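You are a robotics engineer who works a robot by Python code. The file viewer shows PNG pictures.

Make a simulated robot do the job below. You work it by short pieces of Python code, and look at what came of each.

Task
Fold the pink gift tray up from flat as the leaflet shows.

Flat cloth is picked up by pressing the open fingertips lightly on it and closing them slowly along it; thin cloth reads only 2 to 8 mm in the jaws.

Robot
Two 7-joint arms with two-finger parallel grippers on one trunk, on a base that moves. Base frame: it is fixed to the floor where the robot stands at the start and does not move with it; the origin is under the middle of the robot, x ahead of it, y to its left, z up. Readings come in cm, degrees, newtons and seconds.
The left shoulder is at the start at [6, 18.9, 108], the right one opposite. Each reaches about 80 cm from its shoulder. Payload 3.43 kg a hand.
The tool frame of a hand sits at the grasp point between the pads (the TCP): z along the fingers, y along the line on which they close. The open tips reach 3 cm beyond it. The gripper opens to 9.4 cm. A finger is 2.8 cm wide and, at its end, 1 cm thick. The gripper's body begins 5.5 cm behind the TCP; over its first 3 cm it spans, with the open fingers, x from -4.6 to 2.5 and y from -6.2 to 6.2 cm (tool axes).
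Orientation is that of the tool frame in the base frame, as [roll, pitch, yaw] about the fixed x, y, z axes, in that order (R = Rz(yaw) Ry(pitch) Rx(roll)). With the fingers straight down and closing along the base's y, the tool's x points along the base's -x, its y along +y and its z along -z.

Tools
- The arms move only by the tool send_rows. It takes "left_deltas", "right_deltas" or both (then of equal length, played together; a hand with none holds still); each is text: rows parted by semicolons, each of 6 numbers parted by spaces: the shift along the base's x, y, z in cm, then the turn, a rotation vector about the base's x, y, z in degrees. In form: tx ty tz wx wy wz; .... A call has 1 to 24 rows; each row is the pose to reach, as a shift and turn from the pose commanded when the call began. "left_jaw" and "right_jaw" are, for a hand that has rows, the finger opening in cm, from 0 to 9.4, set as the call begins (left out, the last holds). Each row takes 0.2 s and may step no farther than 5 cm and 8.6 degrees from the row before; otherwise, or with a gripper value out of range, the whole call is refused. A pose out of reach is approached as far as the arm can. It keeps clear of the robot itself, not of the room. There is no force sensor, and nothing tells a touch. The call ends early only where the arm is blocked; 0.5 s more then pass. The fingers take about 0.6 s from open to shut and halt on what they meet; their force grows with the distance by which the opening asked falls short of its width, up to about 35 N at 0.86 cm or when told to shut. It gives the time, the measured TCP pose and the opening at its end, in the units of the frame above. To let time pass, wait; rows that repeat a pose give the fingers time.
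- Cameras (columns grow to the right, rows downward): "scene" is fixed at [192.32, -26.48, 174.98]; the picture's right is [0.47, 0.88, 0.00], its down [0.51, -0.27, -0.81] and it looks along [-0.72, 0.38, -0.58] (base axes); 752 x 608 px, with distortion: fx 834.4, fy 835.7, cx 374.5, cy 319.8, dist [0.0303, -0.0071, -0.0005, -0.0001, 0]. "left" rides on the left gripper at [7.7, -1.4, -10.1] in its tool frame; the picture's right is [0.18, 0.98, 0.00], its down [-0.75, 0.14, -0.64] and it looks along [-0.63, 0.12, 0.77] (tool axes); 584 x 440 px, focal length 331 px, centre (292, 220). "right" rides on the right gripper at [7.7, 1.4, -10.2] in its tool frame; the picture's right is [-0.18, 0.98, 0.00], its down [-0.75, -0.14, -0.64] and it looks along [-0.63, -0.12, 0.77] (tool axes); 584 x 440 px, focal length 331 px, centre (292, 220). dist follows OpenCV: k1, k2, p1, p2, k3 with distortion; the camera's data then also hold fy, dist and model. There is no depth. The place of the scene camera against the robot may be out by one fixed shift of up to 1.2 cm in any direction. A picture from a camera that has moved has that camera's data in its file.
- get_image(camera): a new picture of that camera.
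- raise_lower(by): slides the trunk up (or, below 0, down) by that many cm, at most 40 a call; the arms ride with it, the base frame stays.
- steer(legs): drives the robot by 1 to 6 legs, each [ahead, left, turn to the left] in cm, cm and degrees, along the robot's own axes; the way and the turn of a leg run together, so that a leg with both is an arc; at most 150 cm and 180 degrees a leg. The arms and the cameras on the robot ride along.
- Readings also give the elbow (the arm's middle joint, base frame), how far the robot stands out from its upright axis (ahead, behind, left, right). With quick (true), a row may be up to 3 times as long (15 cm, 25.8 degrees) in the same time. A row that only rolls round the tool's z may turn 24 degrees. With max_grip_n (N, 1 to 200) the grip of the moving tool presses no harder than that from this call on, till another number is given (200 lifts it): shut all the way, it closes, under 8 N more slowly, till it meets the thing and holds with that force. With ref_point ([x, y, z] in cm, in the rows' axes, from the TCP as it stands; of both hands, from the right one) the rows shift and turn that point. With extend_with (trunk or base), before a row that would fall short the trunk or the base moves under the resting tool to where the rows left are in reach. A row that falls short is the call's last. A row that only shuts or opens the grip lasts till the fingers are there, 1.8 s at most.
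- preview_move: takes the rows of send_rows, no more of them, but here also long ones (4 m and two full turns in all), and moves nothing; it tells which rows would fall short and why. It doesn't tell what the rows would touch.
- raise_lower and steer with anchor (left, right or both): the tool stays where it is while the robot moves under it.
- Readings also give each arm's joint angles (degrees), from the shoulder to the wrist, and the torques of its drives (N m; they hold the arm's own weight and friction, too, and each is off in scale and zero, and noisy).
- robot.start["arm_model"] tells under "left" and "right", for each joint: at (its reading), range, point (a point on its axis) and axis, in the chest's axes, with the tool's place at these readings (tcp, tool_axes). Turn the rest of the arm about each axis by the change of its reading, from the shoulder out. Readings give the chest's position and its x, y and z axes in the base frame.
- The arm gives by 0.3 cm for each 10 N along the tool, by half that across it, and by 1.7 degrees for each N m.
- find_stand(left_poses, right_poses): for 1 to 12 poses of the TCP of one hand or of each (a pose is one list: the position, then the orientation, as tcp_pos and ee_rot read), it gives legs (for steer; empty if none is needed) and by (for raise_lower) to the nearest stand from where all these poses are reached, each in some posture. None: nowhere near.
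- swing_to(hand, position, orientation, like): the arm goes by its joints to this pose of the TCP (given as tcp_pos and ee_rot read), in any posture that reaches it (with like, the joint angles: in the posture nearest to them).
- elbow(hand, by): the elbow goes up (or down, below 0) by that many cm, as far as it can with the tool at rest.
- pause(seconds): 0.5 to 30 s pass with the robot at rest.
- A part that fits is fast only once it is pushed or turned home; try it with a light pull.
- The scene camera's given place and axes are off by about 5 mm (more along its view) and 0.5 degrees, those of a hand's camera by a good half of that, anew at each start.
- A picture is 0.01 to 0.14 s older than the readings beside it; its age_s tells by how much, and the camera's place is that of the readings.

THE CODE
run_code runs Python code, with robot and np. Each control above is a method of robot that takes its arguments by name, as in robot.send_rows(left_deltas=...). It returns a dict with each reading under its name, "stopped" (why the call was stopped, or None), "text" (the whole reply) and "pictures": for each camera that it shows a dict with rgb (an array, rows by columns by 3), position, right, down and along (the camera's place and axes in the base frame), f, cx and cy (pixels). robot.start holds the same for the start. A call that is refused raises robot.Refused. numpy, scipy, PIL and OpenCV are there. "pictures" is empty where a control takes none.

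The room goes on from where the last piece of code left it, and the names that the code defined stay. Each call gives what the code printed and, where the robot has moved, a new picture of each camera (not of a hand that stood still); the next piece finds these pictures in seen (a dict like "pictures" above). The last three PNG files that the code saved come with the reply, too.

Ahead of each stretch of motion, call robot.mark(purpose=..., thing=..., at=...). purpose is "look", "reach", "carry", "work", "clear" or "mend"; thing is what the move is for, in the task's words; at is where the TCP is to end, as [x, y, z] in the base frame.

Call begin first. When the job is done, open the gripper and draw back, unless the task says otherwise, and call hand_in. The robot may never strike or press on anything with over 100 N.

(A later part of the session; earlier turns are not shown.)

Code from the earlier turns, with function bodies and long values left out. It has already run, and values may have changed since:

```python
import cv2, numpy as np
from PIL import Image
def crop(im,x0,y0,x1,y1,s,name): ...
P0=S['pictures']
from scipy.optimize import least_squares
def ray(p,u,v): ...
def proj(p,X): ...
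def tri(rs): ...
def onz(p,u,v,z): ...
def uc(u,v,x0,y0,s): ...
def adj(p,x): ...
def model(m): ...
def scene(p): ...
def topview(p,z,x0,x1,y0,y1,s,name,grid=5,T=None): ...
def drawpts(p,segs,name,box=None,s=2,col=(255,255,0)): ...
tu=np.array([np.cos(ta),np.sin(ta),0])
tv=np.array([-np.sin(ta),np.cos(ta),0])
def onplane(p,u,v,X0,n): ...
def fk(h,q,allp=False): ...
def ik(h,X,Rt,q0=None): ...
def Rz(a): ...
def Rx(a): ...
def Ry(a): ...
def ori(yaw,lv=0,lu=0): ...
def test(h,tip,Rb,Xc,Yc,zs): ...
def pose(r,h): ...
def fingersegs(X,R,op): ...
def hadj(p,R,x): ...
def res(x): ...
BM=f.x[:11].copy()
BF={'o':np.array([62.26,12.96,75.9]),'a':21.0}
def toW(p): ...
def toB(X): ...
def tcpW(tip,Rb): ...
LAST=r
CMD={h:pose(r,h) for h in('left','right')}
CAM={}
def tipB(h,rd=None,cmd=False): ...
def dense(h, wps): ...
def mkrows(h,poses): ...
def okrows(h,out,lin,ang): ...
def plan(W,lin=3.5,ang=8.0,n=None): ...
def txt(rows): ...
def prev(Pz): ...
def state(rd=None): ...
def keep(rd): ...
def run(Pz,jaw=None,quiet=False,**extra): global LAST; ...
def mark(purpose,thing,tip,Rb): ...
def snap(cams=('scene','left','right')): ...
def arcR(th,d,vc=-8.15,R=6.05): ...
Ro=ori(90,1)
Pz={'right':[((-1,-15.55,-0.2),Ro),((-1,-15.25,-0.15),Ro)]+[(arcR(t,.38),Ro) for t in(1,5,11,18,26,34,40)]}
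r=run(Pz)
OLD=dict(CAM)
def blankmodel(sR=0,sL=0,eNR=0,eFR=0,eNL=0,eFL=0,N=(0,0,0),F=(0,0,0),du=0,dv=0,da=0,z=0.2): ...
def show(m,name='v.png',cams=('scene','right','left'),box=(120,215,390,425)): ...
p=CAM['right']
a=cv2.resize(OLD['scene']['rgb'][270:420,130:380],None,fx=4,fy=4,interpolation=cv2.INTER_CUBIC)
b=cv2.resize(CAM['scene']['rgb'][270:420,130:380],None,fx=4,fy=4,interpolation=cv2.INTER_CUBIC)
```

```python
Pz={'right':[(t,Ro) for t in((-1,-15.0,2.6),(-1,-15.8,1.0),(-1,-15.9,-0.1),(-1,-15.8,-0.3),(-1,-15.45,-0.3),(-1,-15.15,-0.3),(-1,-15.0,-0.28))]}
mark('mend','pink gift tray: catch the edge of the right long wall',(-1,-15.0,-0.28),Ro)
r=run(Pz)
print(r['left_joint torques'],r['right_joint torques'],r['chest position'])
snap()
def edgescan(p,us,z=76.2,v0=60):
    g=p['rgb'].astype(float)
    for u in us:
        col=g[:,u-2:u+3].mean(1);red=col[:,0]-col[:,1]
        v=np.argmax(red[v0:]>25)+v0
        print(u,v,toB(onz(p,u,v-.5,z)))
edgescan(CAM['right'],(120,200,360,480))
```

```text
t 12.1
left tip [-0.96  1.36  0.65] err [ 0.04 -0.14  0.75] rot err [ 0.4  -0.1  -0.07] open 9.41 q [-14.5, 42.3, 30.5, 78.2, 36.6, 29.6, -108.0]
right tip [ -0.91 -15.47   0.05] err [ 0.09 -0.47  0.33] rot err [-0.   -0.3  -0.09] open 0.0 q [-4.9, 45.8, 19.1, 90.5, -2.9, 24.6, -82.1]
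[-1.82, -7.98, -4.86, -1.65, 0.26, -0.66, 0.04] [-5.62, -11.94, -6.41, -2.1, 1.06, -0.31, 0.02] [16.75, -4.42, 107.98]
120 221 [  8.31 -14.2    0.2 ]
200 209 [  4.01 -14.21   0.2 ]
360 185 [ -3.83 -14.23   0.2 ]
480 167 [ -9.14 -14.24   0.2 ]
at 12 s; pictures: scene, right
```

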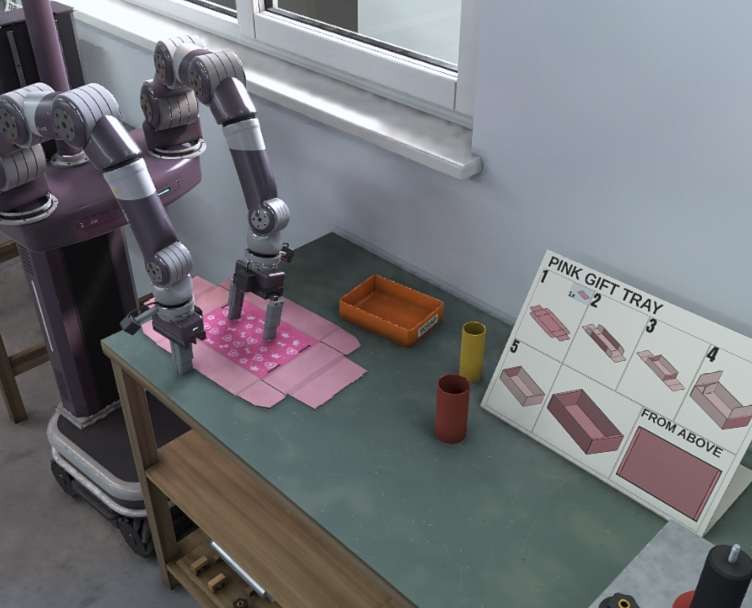

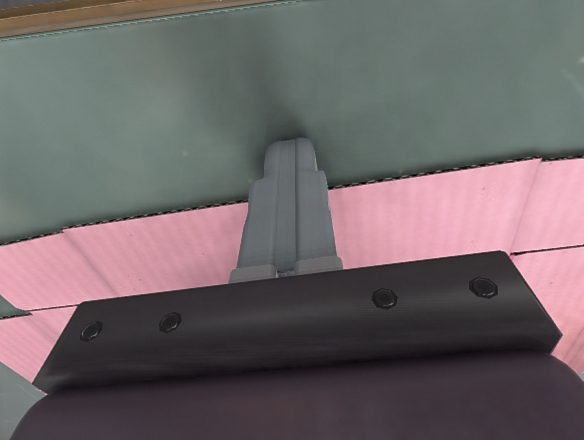

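```python
def arcR(th,d,vc=-8.02,R=6.05):
    t=np.radians(th);return (-1,vc-(R-d)*np.cos(t)-1.4,0.1+(R-d)*np.sin(t)-0.1*np.cos(t)-0.13)
Pz={'right':[(arcR(t,.5),Ro) for t in(0,2,5,9,14,20)]}
mark('work','pink gift tray: fold the right long wall up',arcR(20,.5),Ro)
r=run(Pz)
print(r['left_joint torques'],r['right_joint torques'],r['chest position'])
```

```text
t 13.8
left tip [-0.96  1.37  0.66] err [ 0.04 -0.13  0.76] rot err [ 0.1 -0.  -0.2] open 9.41 q [-14.5, 42.3, 30.6, 78.2, 36.9, 29.6, -108.4]
right tip [ -0.97 -14.76   1.82] err [ 0.03 -0.12  0.05] rot err [ 0.1 -0.3 -0.1] open 0.0 q [-5.5, 43.1, 18.5, 91.9, -2.0, 26.4, -82.4]
[-0.2, -7.86, -4.58, -1.91, -0.06, -1.07, 0.06] [0.24, -13.62, -8.69, -3.42, 0.08, 0.1, -0.05] [16.85, -4.2, 107.95]
at 14 s; pictures: scene, right
```

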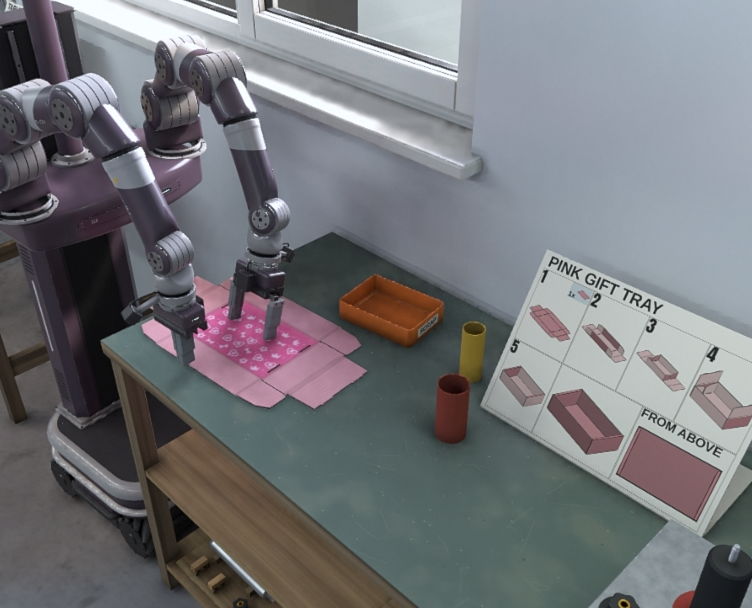

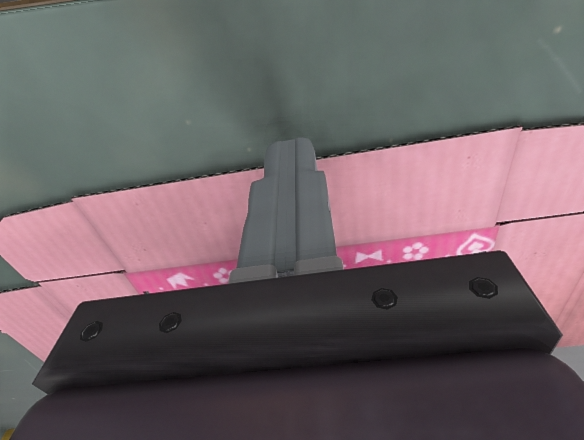

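```python
snap()
def show(m,name='v.png',cams=('scene','right','left'),box=(110,215,400,425)):
    segs=list(m.values()) if m else []
    o=[]
    for c in cams:
        if c=='scene': a=drawpts(CAM[c],segs,None,box,1168/(box[2]-box[0]))
        else: a=drawpts(CAM[c],segs,None,(0,0,584,290),2)
        o.append(np.pad(a,((0,0),(0,max(0,1168-a.shape[1])),(0,0)))[:,:1168])
    Image.fromarray(np.vstack(o)).save(name)
show(blankmodel(dv=-0.15),cams=('scene','right'))
edgescan(CAM['right'],(120,200,360,480))
for h,n,t,R in [('right','under',(-10.8,-14,-2),ori(90,-35)),('right','mid',(-8,-11,3.5),ori(90,-30)),('right','over',(-6,-6,3.5),ori(90,-25)),('left','under',(-10.8,14,-2),ori(-90,35)),('left','over',(-6,6,3.5),ori(-90,25))]:
    q,e=ik(h,np.array(t,float)-3*R[:,2]+[48.7,0,76-108],R,[0,45,18,95,20 if h=='left' else -20,30,-90]);print(h,n,np.round(q),round(e,2))
```

```text
120 191 [  8.73 -14.05   0.2 ]
200 178 [  4.18 -14.05   0.2 ]
360 153 [ -4.12 -14.01   0.2 ]
480 133 [ -9.75 -14.05   0.2 ]
right under [  15.   30.   57.   80.   60.   40. -161.] 0.0
right mid [   6.   24.   48.   88.   55.   37. -146.] 0.0
right over [  -5.   26.   45.   86.   52.   32. -133.] 0.0
left under [  15.   34.   51.   85.   62.   39. -164.] 0.0
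left over [  -5.   30.   37.   92.   55.   31. -136.] 0.0
at 14 s; pictures: v.png
```

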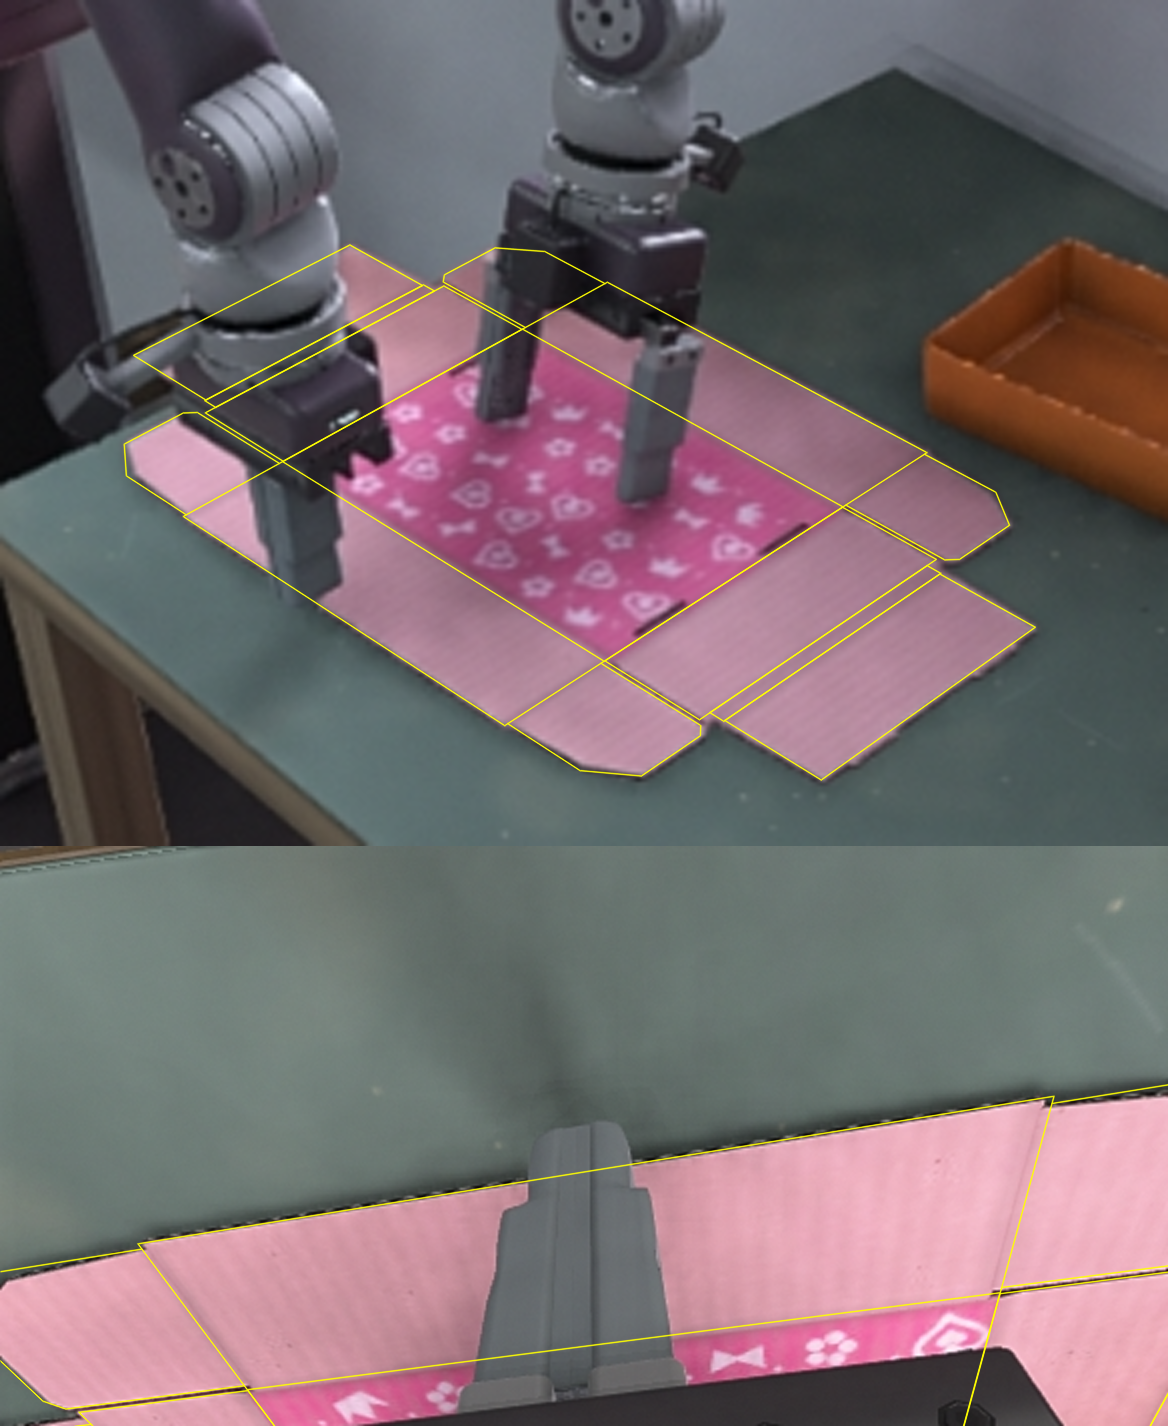

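```python
def basepose(rd):
    x,y,a=rd['robot x, y, heading'];return np.array([x,y,0.]),a
def steer(legs,**kw):
    global LAST
    p0,a0=basepose(LAST)
    rd=robot.steer(legs=legs,**kw);p1,a1=basepose(rd);LAST=rd
    D=Rz(a1-a0)
    for h in CMD:
        if kw.get('anchor') in (h,'both'): continue
        X,R=CMD[h];CMD[h]=(D@(X-p0)+p1,D@R)
    return rd,(p0,a0,p1,a1)
robot.mark(purpose='carry',thing='pink gift tray: draw its near end over the table edge',at=[50.5,6.5,79.6])
r,(p0,a0,p1,a1)=steer([[-11.7,0,-4.5]])
BF['o']=Rz(a1-a0)@(BF['o']-p0)+p1;BF['a']+=a1-a0
print(r['text']);print(BF);state()
snap();show(blankmodel(dv=-0.15),cams=('scene','right'),box=(80,215,400,425))
```

```text
time: 15.7
left_tcp_pos: [60.06, 14.23, 79.86]
left_ee_rot: [179.8, 17.6, 110.3]
left_opening: 9.38
left_joint angles: [-14.4, 42.2, 30.2, 78.1, 36.1, 29.7, -107.7]
left_joint torques: [-0.21, -14.65, -9.56, -3.27, 0.19, 0.11, -0.06]
left_elbow: [41.24, 18.09, 121.22]
right_tcp_pos: [65.6, -1.93, 80.83]
right_ee_rot: [-179.9, -0.8, -69.4]
right_opening: 0.0
right_joint angles: [-5.6, 42.9, 18.6, 92.1, -1.9, 26.3, -82.4]
right_joint torques: [-0.08, -13.71, -8.63, -3.11, -0.02, -0.01, 0.0]
right_elbow: [51.43, -8.22, 124.06]
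trunk travel left (down, up): [-65.2, 33.8]
robot x, y, heading: [15.96, -4.69, 20.8]
stands out: [54.3, 25.8, 26.8, 26.1]
chest position: [16.12, -4.62, 108.02]
chest axes: [[0.9349, 0.3548, -0.0023], [-0.3548, 0.9349, 0.0002], [0.0023, 0.0006, 1.0]]
stopped in leg 1: the robot was blocked; the commanded pose is now the measured one
{'o': array([61.94, 11.84, 76.  ]), 'a': 20.400000000000002}
left tip [-0.92  1.99  1.  ] err [0.08 0.49 1.1 ] rot err [ 0.4  -0.19 -0.04] open 9.38 q [-14.4, 42.2, 30.2, 78.1, 36.1, 29.7, -107.7]
right tip [ -1.36 -14.23   1.83] err [-0.36  0.41  0.06] rot err [ 0.2 -0.1  0.2] open 0.0 q [-5.6, 42.9, 18.6, 92.1, -1.9, 26.3, -82.4]
at 16 s; pictures: scene, right, left, v.png
```

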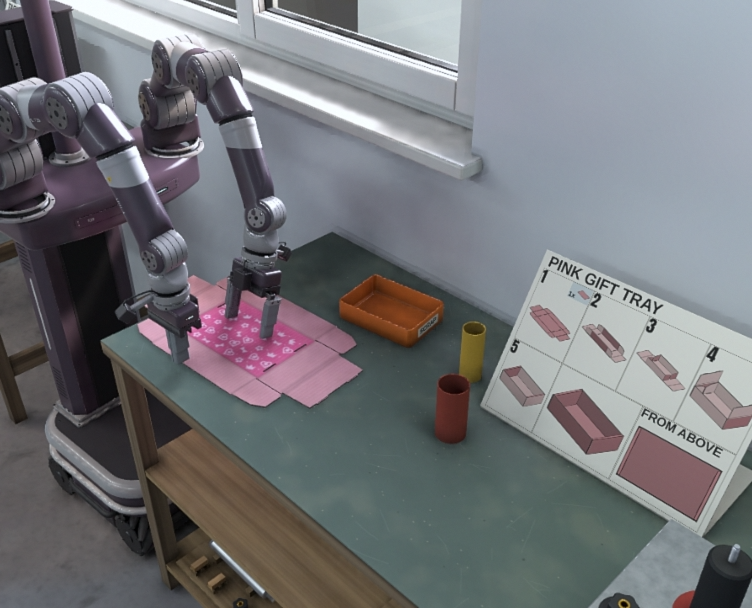

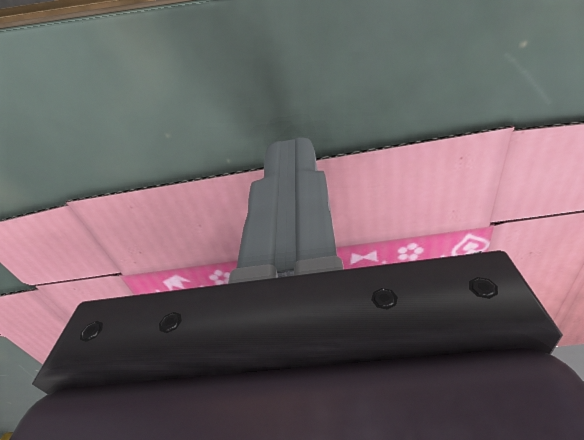

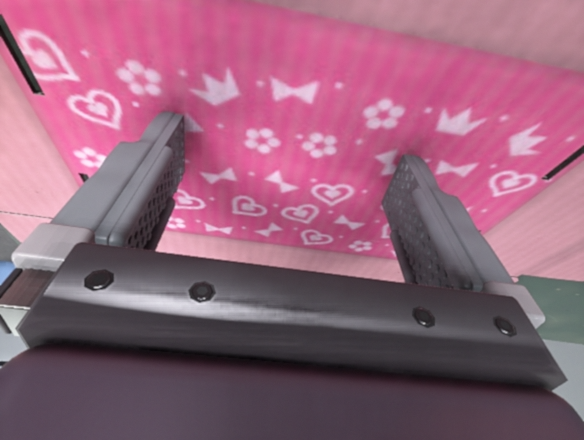

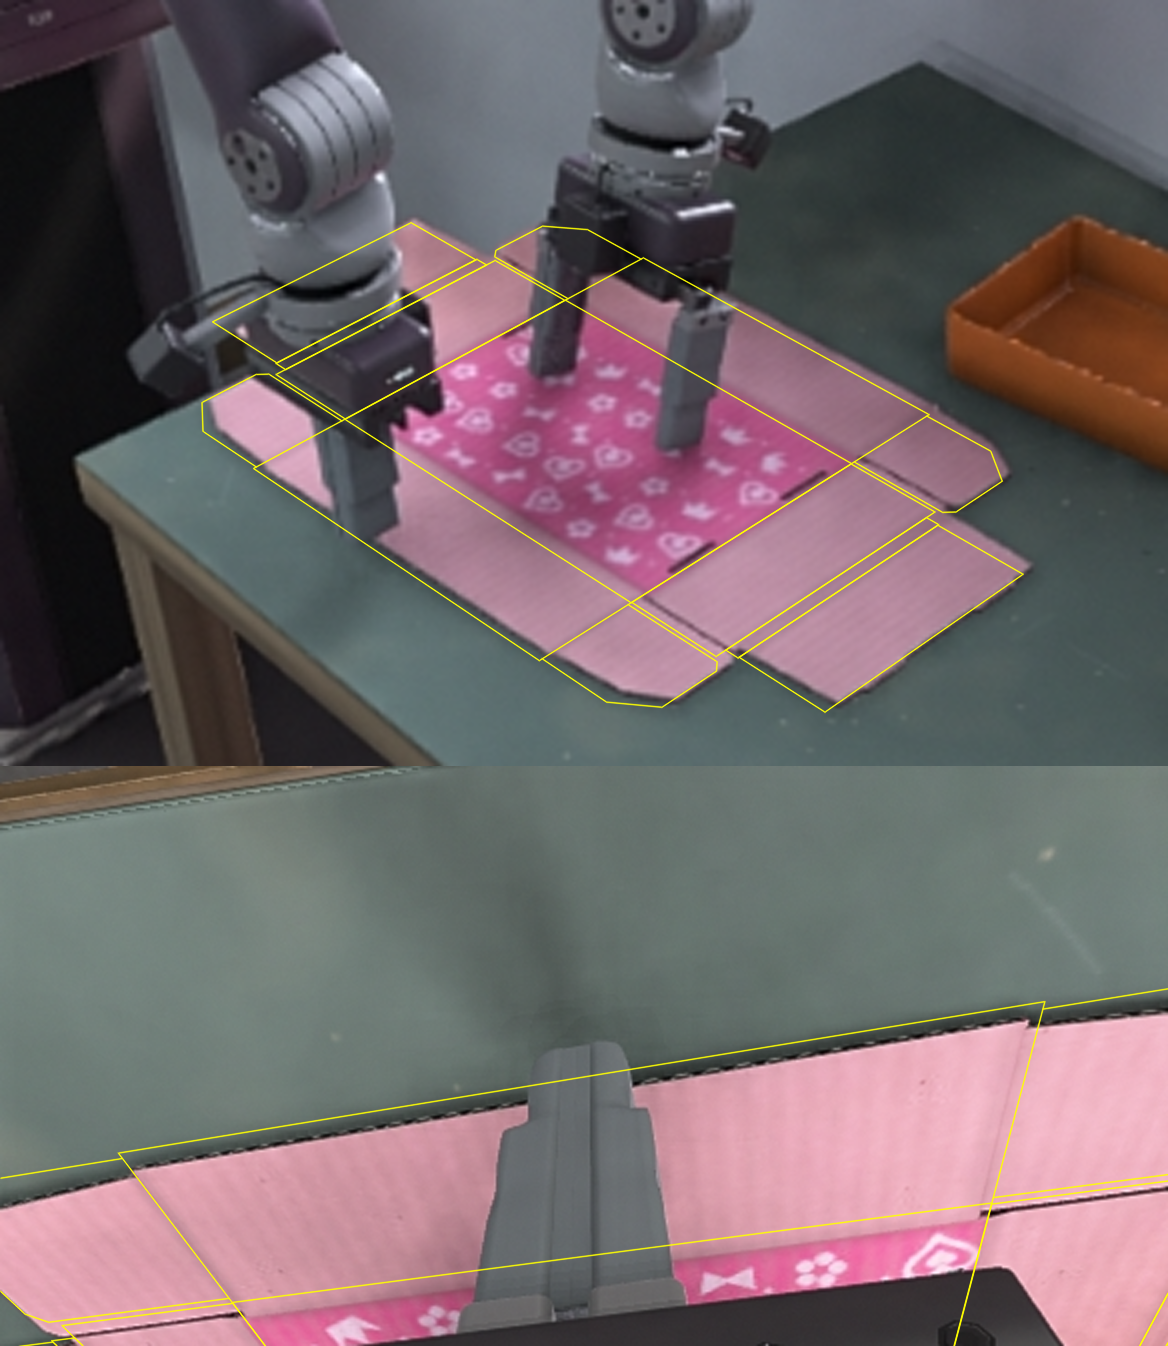

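```python
for h in CMD: CMD[h]=pose(LAST,h)
BF={'o':np.array([61.95,12.45,76.0]),'a':20.4}
show(blankmodel(dv=-0.15),cams=('scene','right'),box=(80,215,400,425))
cs=scene(P0['scene'])
for uv in((115,163),(150,152),(80,172),(185,143)): print(onz(cs,*uv,97.5))
def chestfr(rd,X,R):
    A=np.array(rd['chest axes']).T;return A.T@(X-np.array(rd['chest position'])),A.T@R
def ikB(h,tip,Rb,q0=None,shift=(0,0,0)):
    X,R=chestfr(LAST,*tcpW(tip,Rb));return ik(h,X+np.array(shift),R,q0 if q0 is not None else LAST[h+'_joint angles'])
for sh in(0,8):
  for h,n,t,R in [('right','under',(-21.8,-14,-2),ori(86,-28)),('right','under',(-21.8,-14,-2),ori(86,-28,8)),('right','over',(-21,-6,3.5),ori(86,-25)),('left','under',(-21.8,14,-2),ori(-94,28)),('left','over',(-21,6,3.5),ori(-94,25))]:
    q,e=ikB(h,t,R,[0,45,18,95,20 if h=='left' else -20,30,-90],(sh,0,0));print(sh,h,n,np.round(q),round(e,2))
```

```text
[18.22  0.9  97.5 ]
[16.06  9.15 97.5 ]
[19.31 -6.73 97.5 ]
[14.87 17.52 97.5 ]
0 right under [  17.   -5.   92.   84.   61.   31. -161.] 0.0
0 right under [  14.   12.   74.   90.   53.   32. -154.] 0.0
0 right over [  -7.  -18.   86.   95.   64.   28. -139.] 0.0
0 left under [  16.   -1.   88.   87.   63.   30. -172.] 0.0
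0 left over [  -8.  -13.   82.   98.   68.   27. -152.] 0.0
8 right under [  12.   17.   71.   80.   59.   33. -153.] 0.0
8 right under [  11.   32.   50.   88.   49.   35. -145.] 0.0
8 right over [  -5.    6.   66.   89.   59.   29. -135.] 0.0
8 left under [  12.   21.   64.   85.   61.   32. -165.] 0.0
8 left over [  -6.   11.   59.   93.   62.   28. -147.] 0.0
at 16 s; pictures: v.png
```

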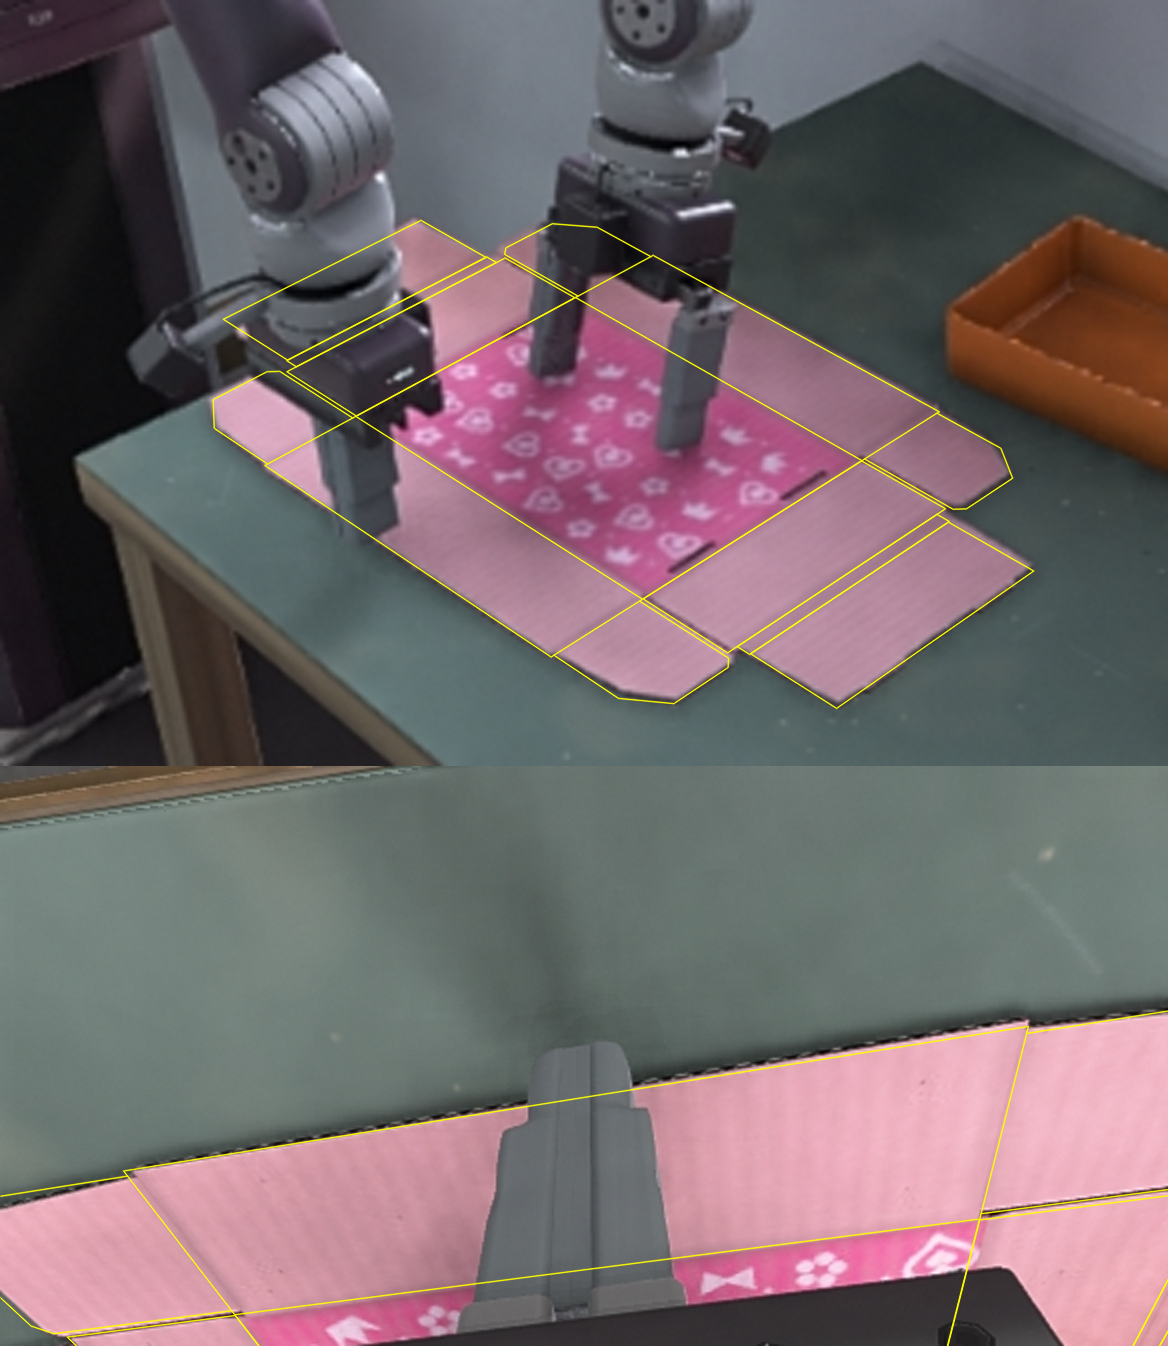

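```python
robot.mark(purpose='reach',thing='pink gift tray: make room to draw it over the table edge',at=[60.1,14.2,79.9])
r,_=steer([[-9,0.3,-4.4]],anchor='left')
print(r['text']);state()
```

```text
time: 18.0
left_tcp_pos: [60.19, 14.05, 79.85]
left_ee_rot: [179.8, 17.3, 110.3]
left_opening: 9.38
left_joint angles: [-8.1, 57.5, 18.8, 60.6, 25.7, 41.9, -97.0]
left_joint torques: [-0.19, -17.35, -10.29, -4.05, 0.29, -0.04, -0.07]
left_elbow: [36.75, 16.56, 116.77]
right_tcp_pos: [57.18, -8.49, 80.85]
right_ee_rot: [-179.9, -0.9, -74.0]
right_opening: 0.0
right_joint angles: [-5.6, 43.0, 18.6, 92.0, -1.9, 26.3, -82.4]
right_joint torques: [-0.33, -14.25, -8.56, -3.01, 0.08, -0.02, -0.04]
right_elbow: [42.53, -14.04, 124.13]
trunk travel left (down, up): [-65.2, 33.8]
robot x, y, heading: [7.11, -7.33, 16.1]
stands out: [63.2, 26.2, 26.2, 26.1]
chest position: [7.34, -7.21, 107.91]
chest axes: [[0.9603, 0.279, -0.0023], [-0.279, 0.9603, 0.0006], [0.0023, 0.0001, 1.0]]
left tip [-1.08  1.22  0.99] err [ 0.06 -0.2  -0.01] rot err [ 0.3 -0.   0. ] open 9.38 q [-8.1, 57.5, 18.8, 60.6, 25.7, 41.9, -97.0]
right tip [-11.77 -18.01   1.85] err [0.4  0.01 0.02] rot err [-0.1   0.01  0.1 ] open 0.0 q [-5.6, 43.0, 18.6, 92.0, -1.9, 26.3, -82.4]
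at 18 s; pictures: scene, right
```

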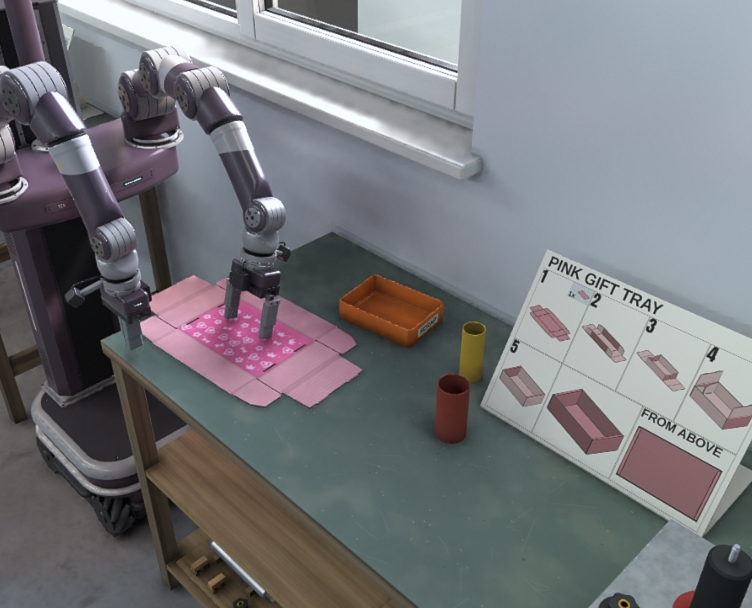

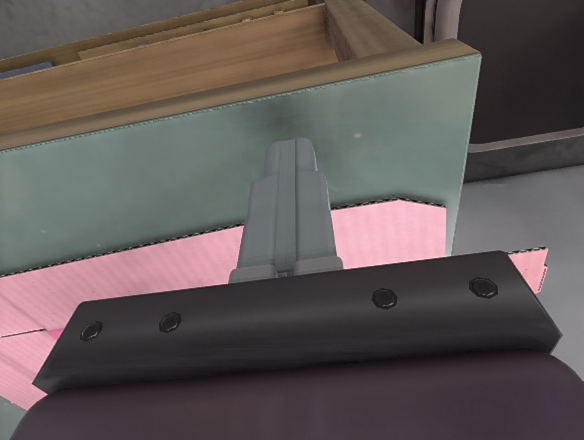

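```python
snap(('right',))
c0=onz(CAM['right'],481,53,76.0);c1=onz(CAM['right'],452,255,76.0);c2=onz(CAM['right'],0,150,76.0)
print(c0,c1,c2,np.degrees(np.arctan2(*(c2-c0)[1::-1])),np.degrees(np.arctan2(*(c1-c0)[1::-1]))-90)
T0=np.array([c0[0],c0[1],0])
BF['o']=toW((0,-0.15,0))
for h in CMD: CMD[h]=pose(LAST,h)
NB={'o':T0+7.9*tu+18.7*tv+[0,0,76.0],'a':16.4};print(BF,NB)
def inframe(F,tip,Rb):
    # pose given in frame F, expressed in the present BF
    return toB(np.array(tip,float)@Rz(F['a']).T+F['o']),Rz(F['a']-BF['a'])@Rb
def lerpF(A,B,t): return {'o':A['o']*(1-t)+B['o']*t,'a':A['a']*(1-t)+B['a']*t}
tl,Rl=tipB('left');tl=np.array([tl[0],tl[1],0.33]);Rl=ori(-90,18)
ss=[0,0,.04,.13,.27,.43,.59,.74,.87,.96,1]
PL=[inframe(lerpF(BF,NB,s),tl,Rl) for s in ss];PL[0]=(tl+[0,0,.2],Rl)
PR=plan({'right':[inframe(NB,(-10.6,-16.5,2.2),ori(90,-28))]},n=len(ss))['right']
Pz={'left':PL,'right':PR};prev(Pz)
```

```text
[ 49.87 -13.71  76.  ] [46.35 -2.2  76.  ] [71.8  -7.13 76.  ] 16.71011693704528 17.00347279332003
{'o': array([62.  , 12.31, 76.  ]), 'a': 20.4} {'o': array([52.15,  6.46, 76.  ]), 'a': 16.4}
11 rows; every row is in reach
at 18 s; pictures: scene
```

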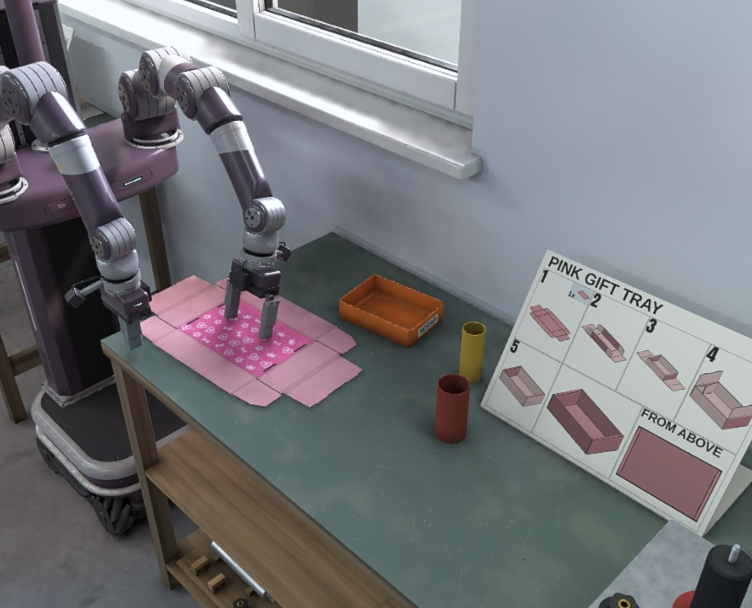

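```python
mark('carry','pink gift tray: slide its near end over the table edge',*PL[-1])
r=run(Pz,quiet=True);BF=dict(NB);state()
print(r['left_joint torques'],r['right_joint torques'],r['chest position'])
snap();show(blankmodel(),cams=('scene','right'),box=(60,200,380,410))
```

```text
left tip [-0.95  1.48  0.71] err [0.13 0.11 0.38] rot err [0.4 0.  0.1] open 9.34 q [-13.6, 38.1, 34.6, 80.9, 39.6, 27.4, -111.7]
right tip [-10.6  -16.45   2.08] err [ 0.    0.05 -0.12] rot err [ 0.3   0.09 -0.15] open 0.0 q [15.0, 24.6, 45.0, 99.1, 57.5, 32.9, -159.7]
[-1.15, -9.37, -4.05, -0.28, -0.01, 0.43, -0.1] [-0.3, -10.16, -7.62, -2.02, 0.04, 0.52, 0.03] [7.34, -7.21, 108.02]
at 21 s; pictures: scene, right, left, v.png
```

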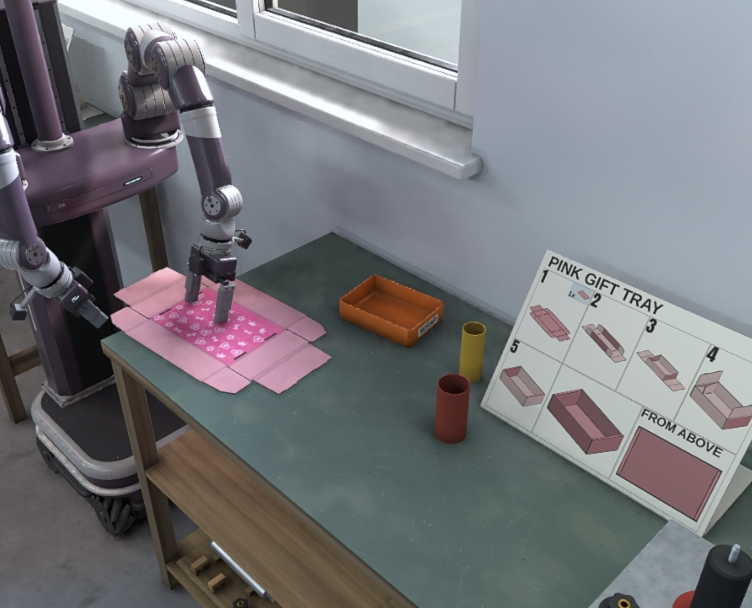

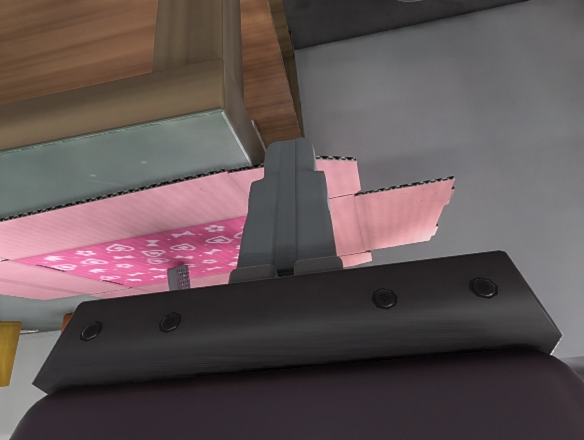

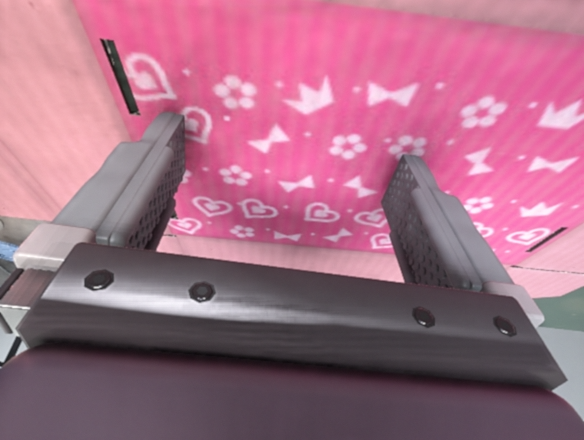

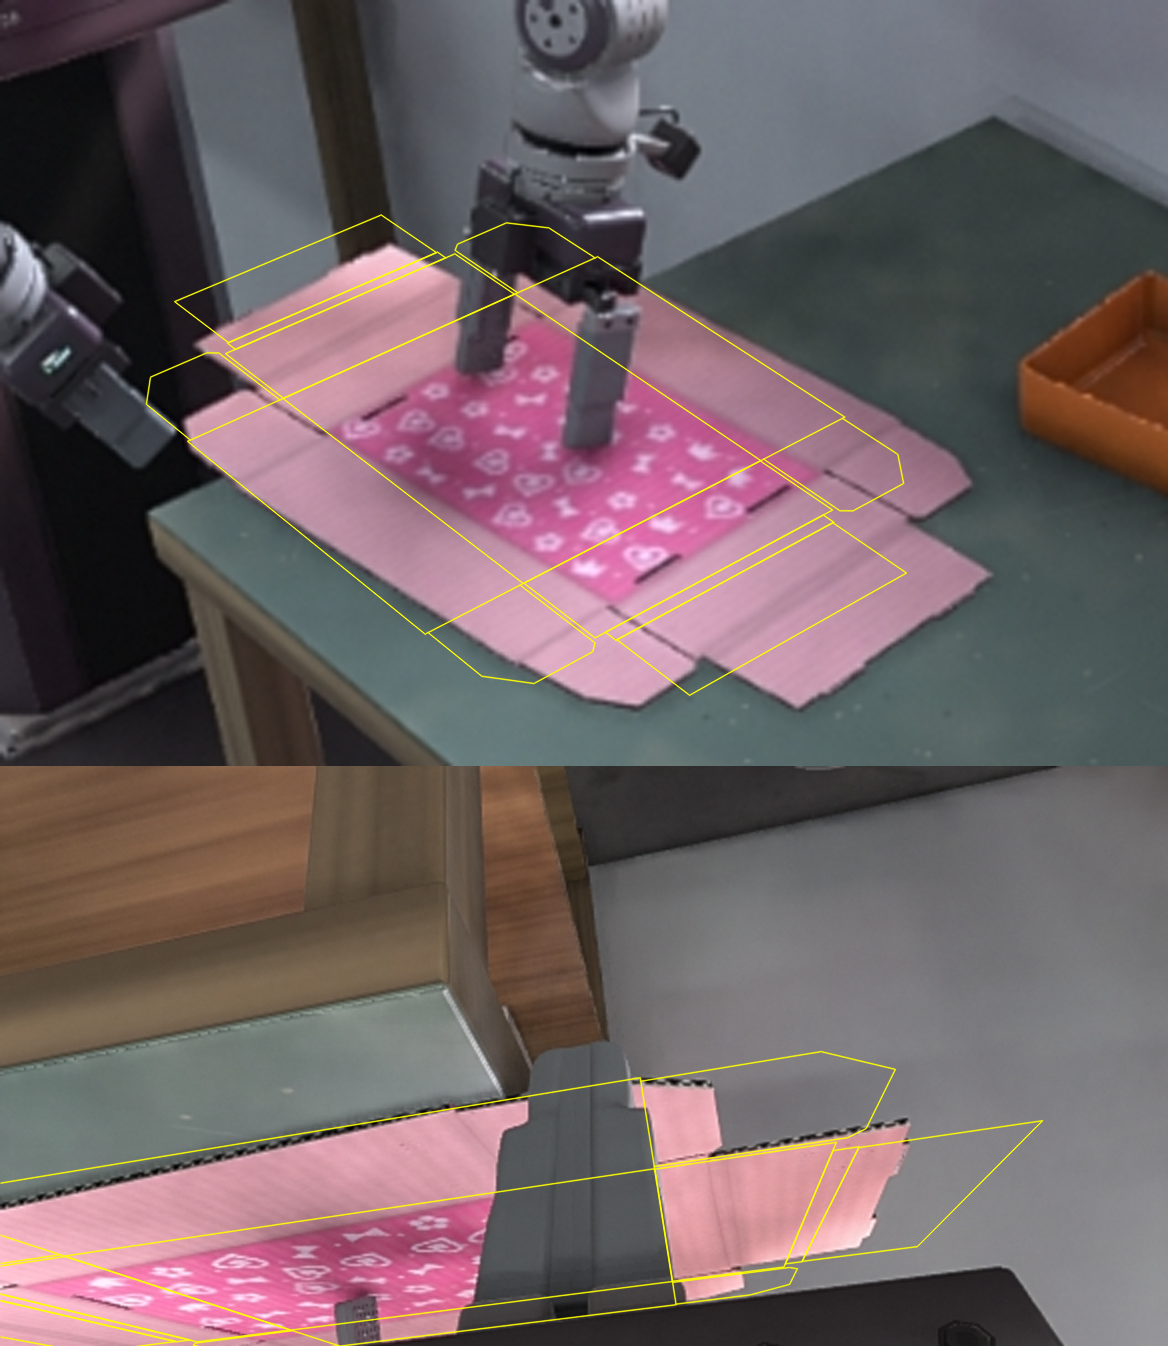

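```python
def fitblank(obs,s=3.65,org=(60,200)):
    def r(x):
        M=model([x[0],x[1],76.2,x[2],*BM[4:]])
        return np.concatenate([proj(CAM['scene'],M[k])[0]-uc(*uv,*org,s) for k,uv in obs.items()])
    f=least_squares(r,[*BF['o'][:2],BF['a']]);print(f.x,f.fun);return f.x
x=fitblank({'K':(800,708),'M':(991,574),'A':(195,344),'B':(391,243),'earR2':(637,706),'earL2':(972,484),'I':(609,606),'G':(824,470),'C':(326,435)})
BF={'o':np.array([x[0],x[1],76.0]),'a':x[2]}
print('table u,v',(BF['o']-T0)@tu,(BF['o']-T0)@tv)
print('table edge in blank frame',toB(T0+[0,0,76]),toB(T0+35*tv+[0,0,76]))
state();show(blankmodel(),box=(60,200,380,410))
```

```text
[55.74  8.45 21.81] [-0.53 -0.11  0.37 -0.2  -0.18 -0.34 -0.05  0.44  0.29 -0.04  0.22  0.19 -0.23  0.08  0.23  0.04 -0.12 -0.12]
table u,v 11.912290629258356 19.593352469350204
table edge in blank frame [-13.69 -18.39   0.  ] [-10.42  16.45   0.  ]
left tip [-4.89  1.05  0.71] err [0.14 0.1  0.38] rot err [ 0.4  -0.04  0.1 ] open 9.34 q [-13.6, 38.1, 34.6, 80.9, 39.6, 27.4, -111.7]
right tip [-16.18 -15.89   2.08] err [ 0.01  0.05 -0.12] rot err [ 0.31  0.06 -0.15] open 0.0 q [15.0, 24.6, 45.0, 99.1, 57.5, 32.9, -159.7]
at 21 s; pictures: v.png
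```

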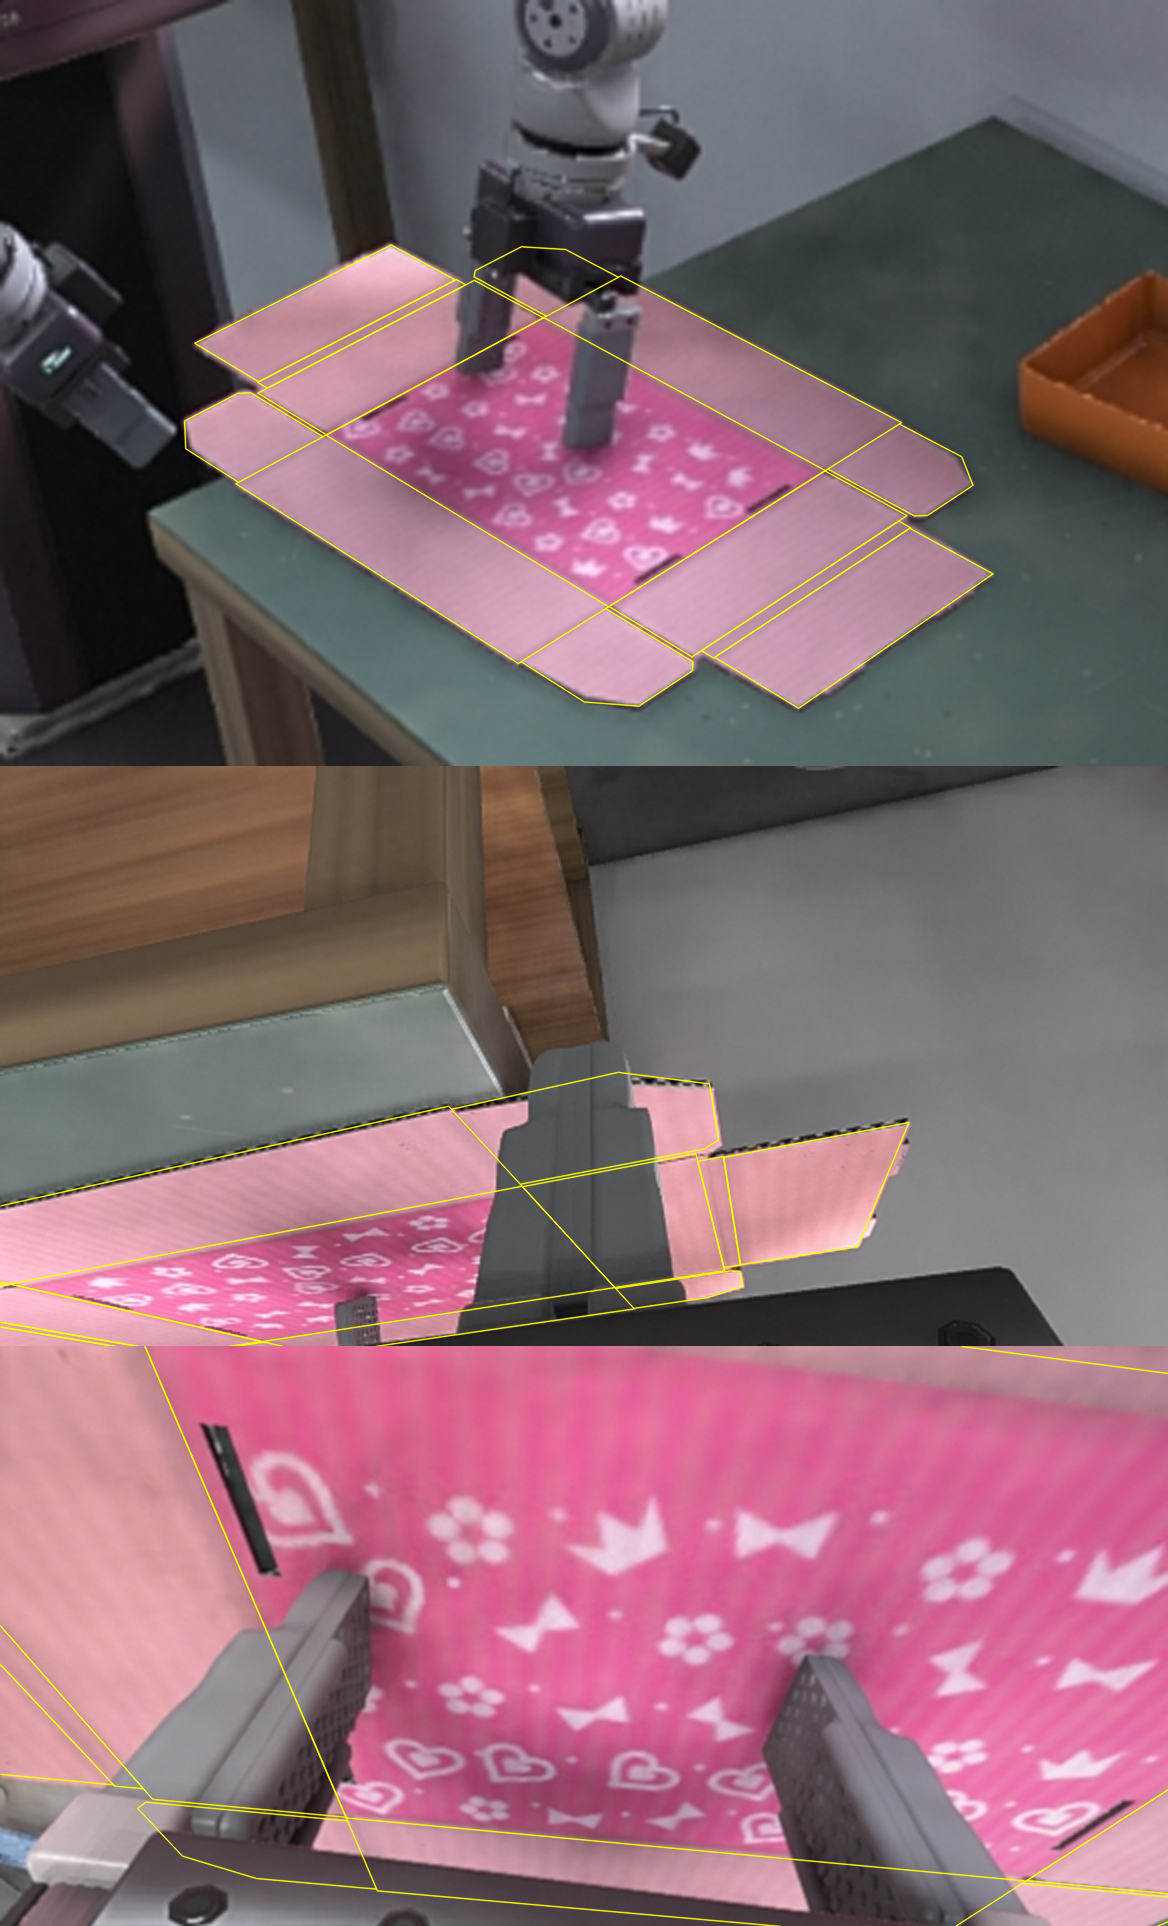

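```python
Rl=ori(-90,18);Rl=Rz(-3)@Rl
Pz=plan({'left':[((-4,1,1.8),Rl),((2.5,-0.3,1.8),Rl),((3.8,-0.5,0.3),Rl)]},lin=3)
d=Rz(-BF['a'])@(-tu)
Pz['left']+=[(np.array([3.8,-0.5,0.28])+d*6.2*s,Rl) for s in(0,.08,.27,.5,.73,.92,1)]
mark('mend','pink gift tray: slide its near end farther over the table edge',*Pz['left'][-1])
r=run(Pz)
snap();show(blankmodel(),cams=('scene','right'),box=(60,200,380,410))
```

```text
t 23.5
left tip [-1.98  0.07  0.84] err [ 0.39 -0.    0.56] rot err [-0.41 -0.17 -0.25] open 9.35 q [-13.4, 42.7, 31.3, 75.5, 36.7, 30.3, -106.2]
right tip [-16.24 -16.01   2.13] err [-0.05 -0.07 -0.07] rot err [ 0.31  0.06 -0.15] open 0.0 q [15.1, 24.5, 44.9, 99.3, 57.2, 32.9, -159.6]
at 24 s; pictures: scene, left, v.png
```

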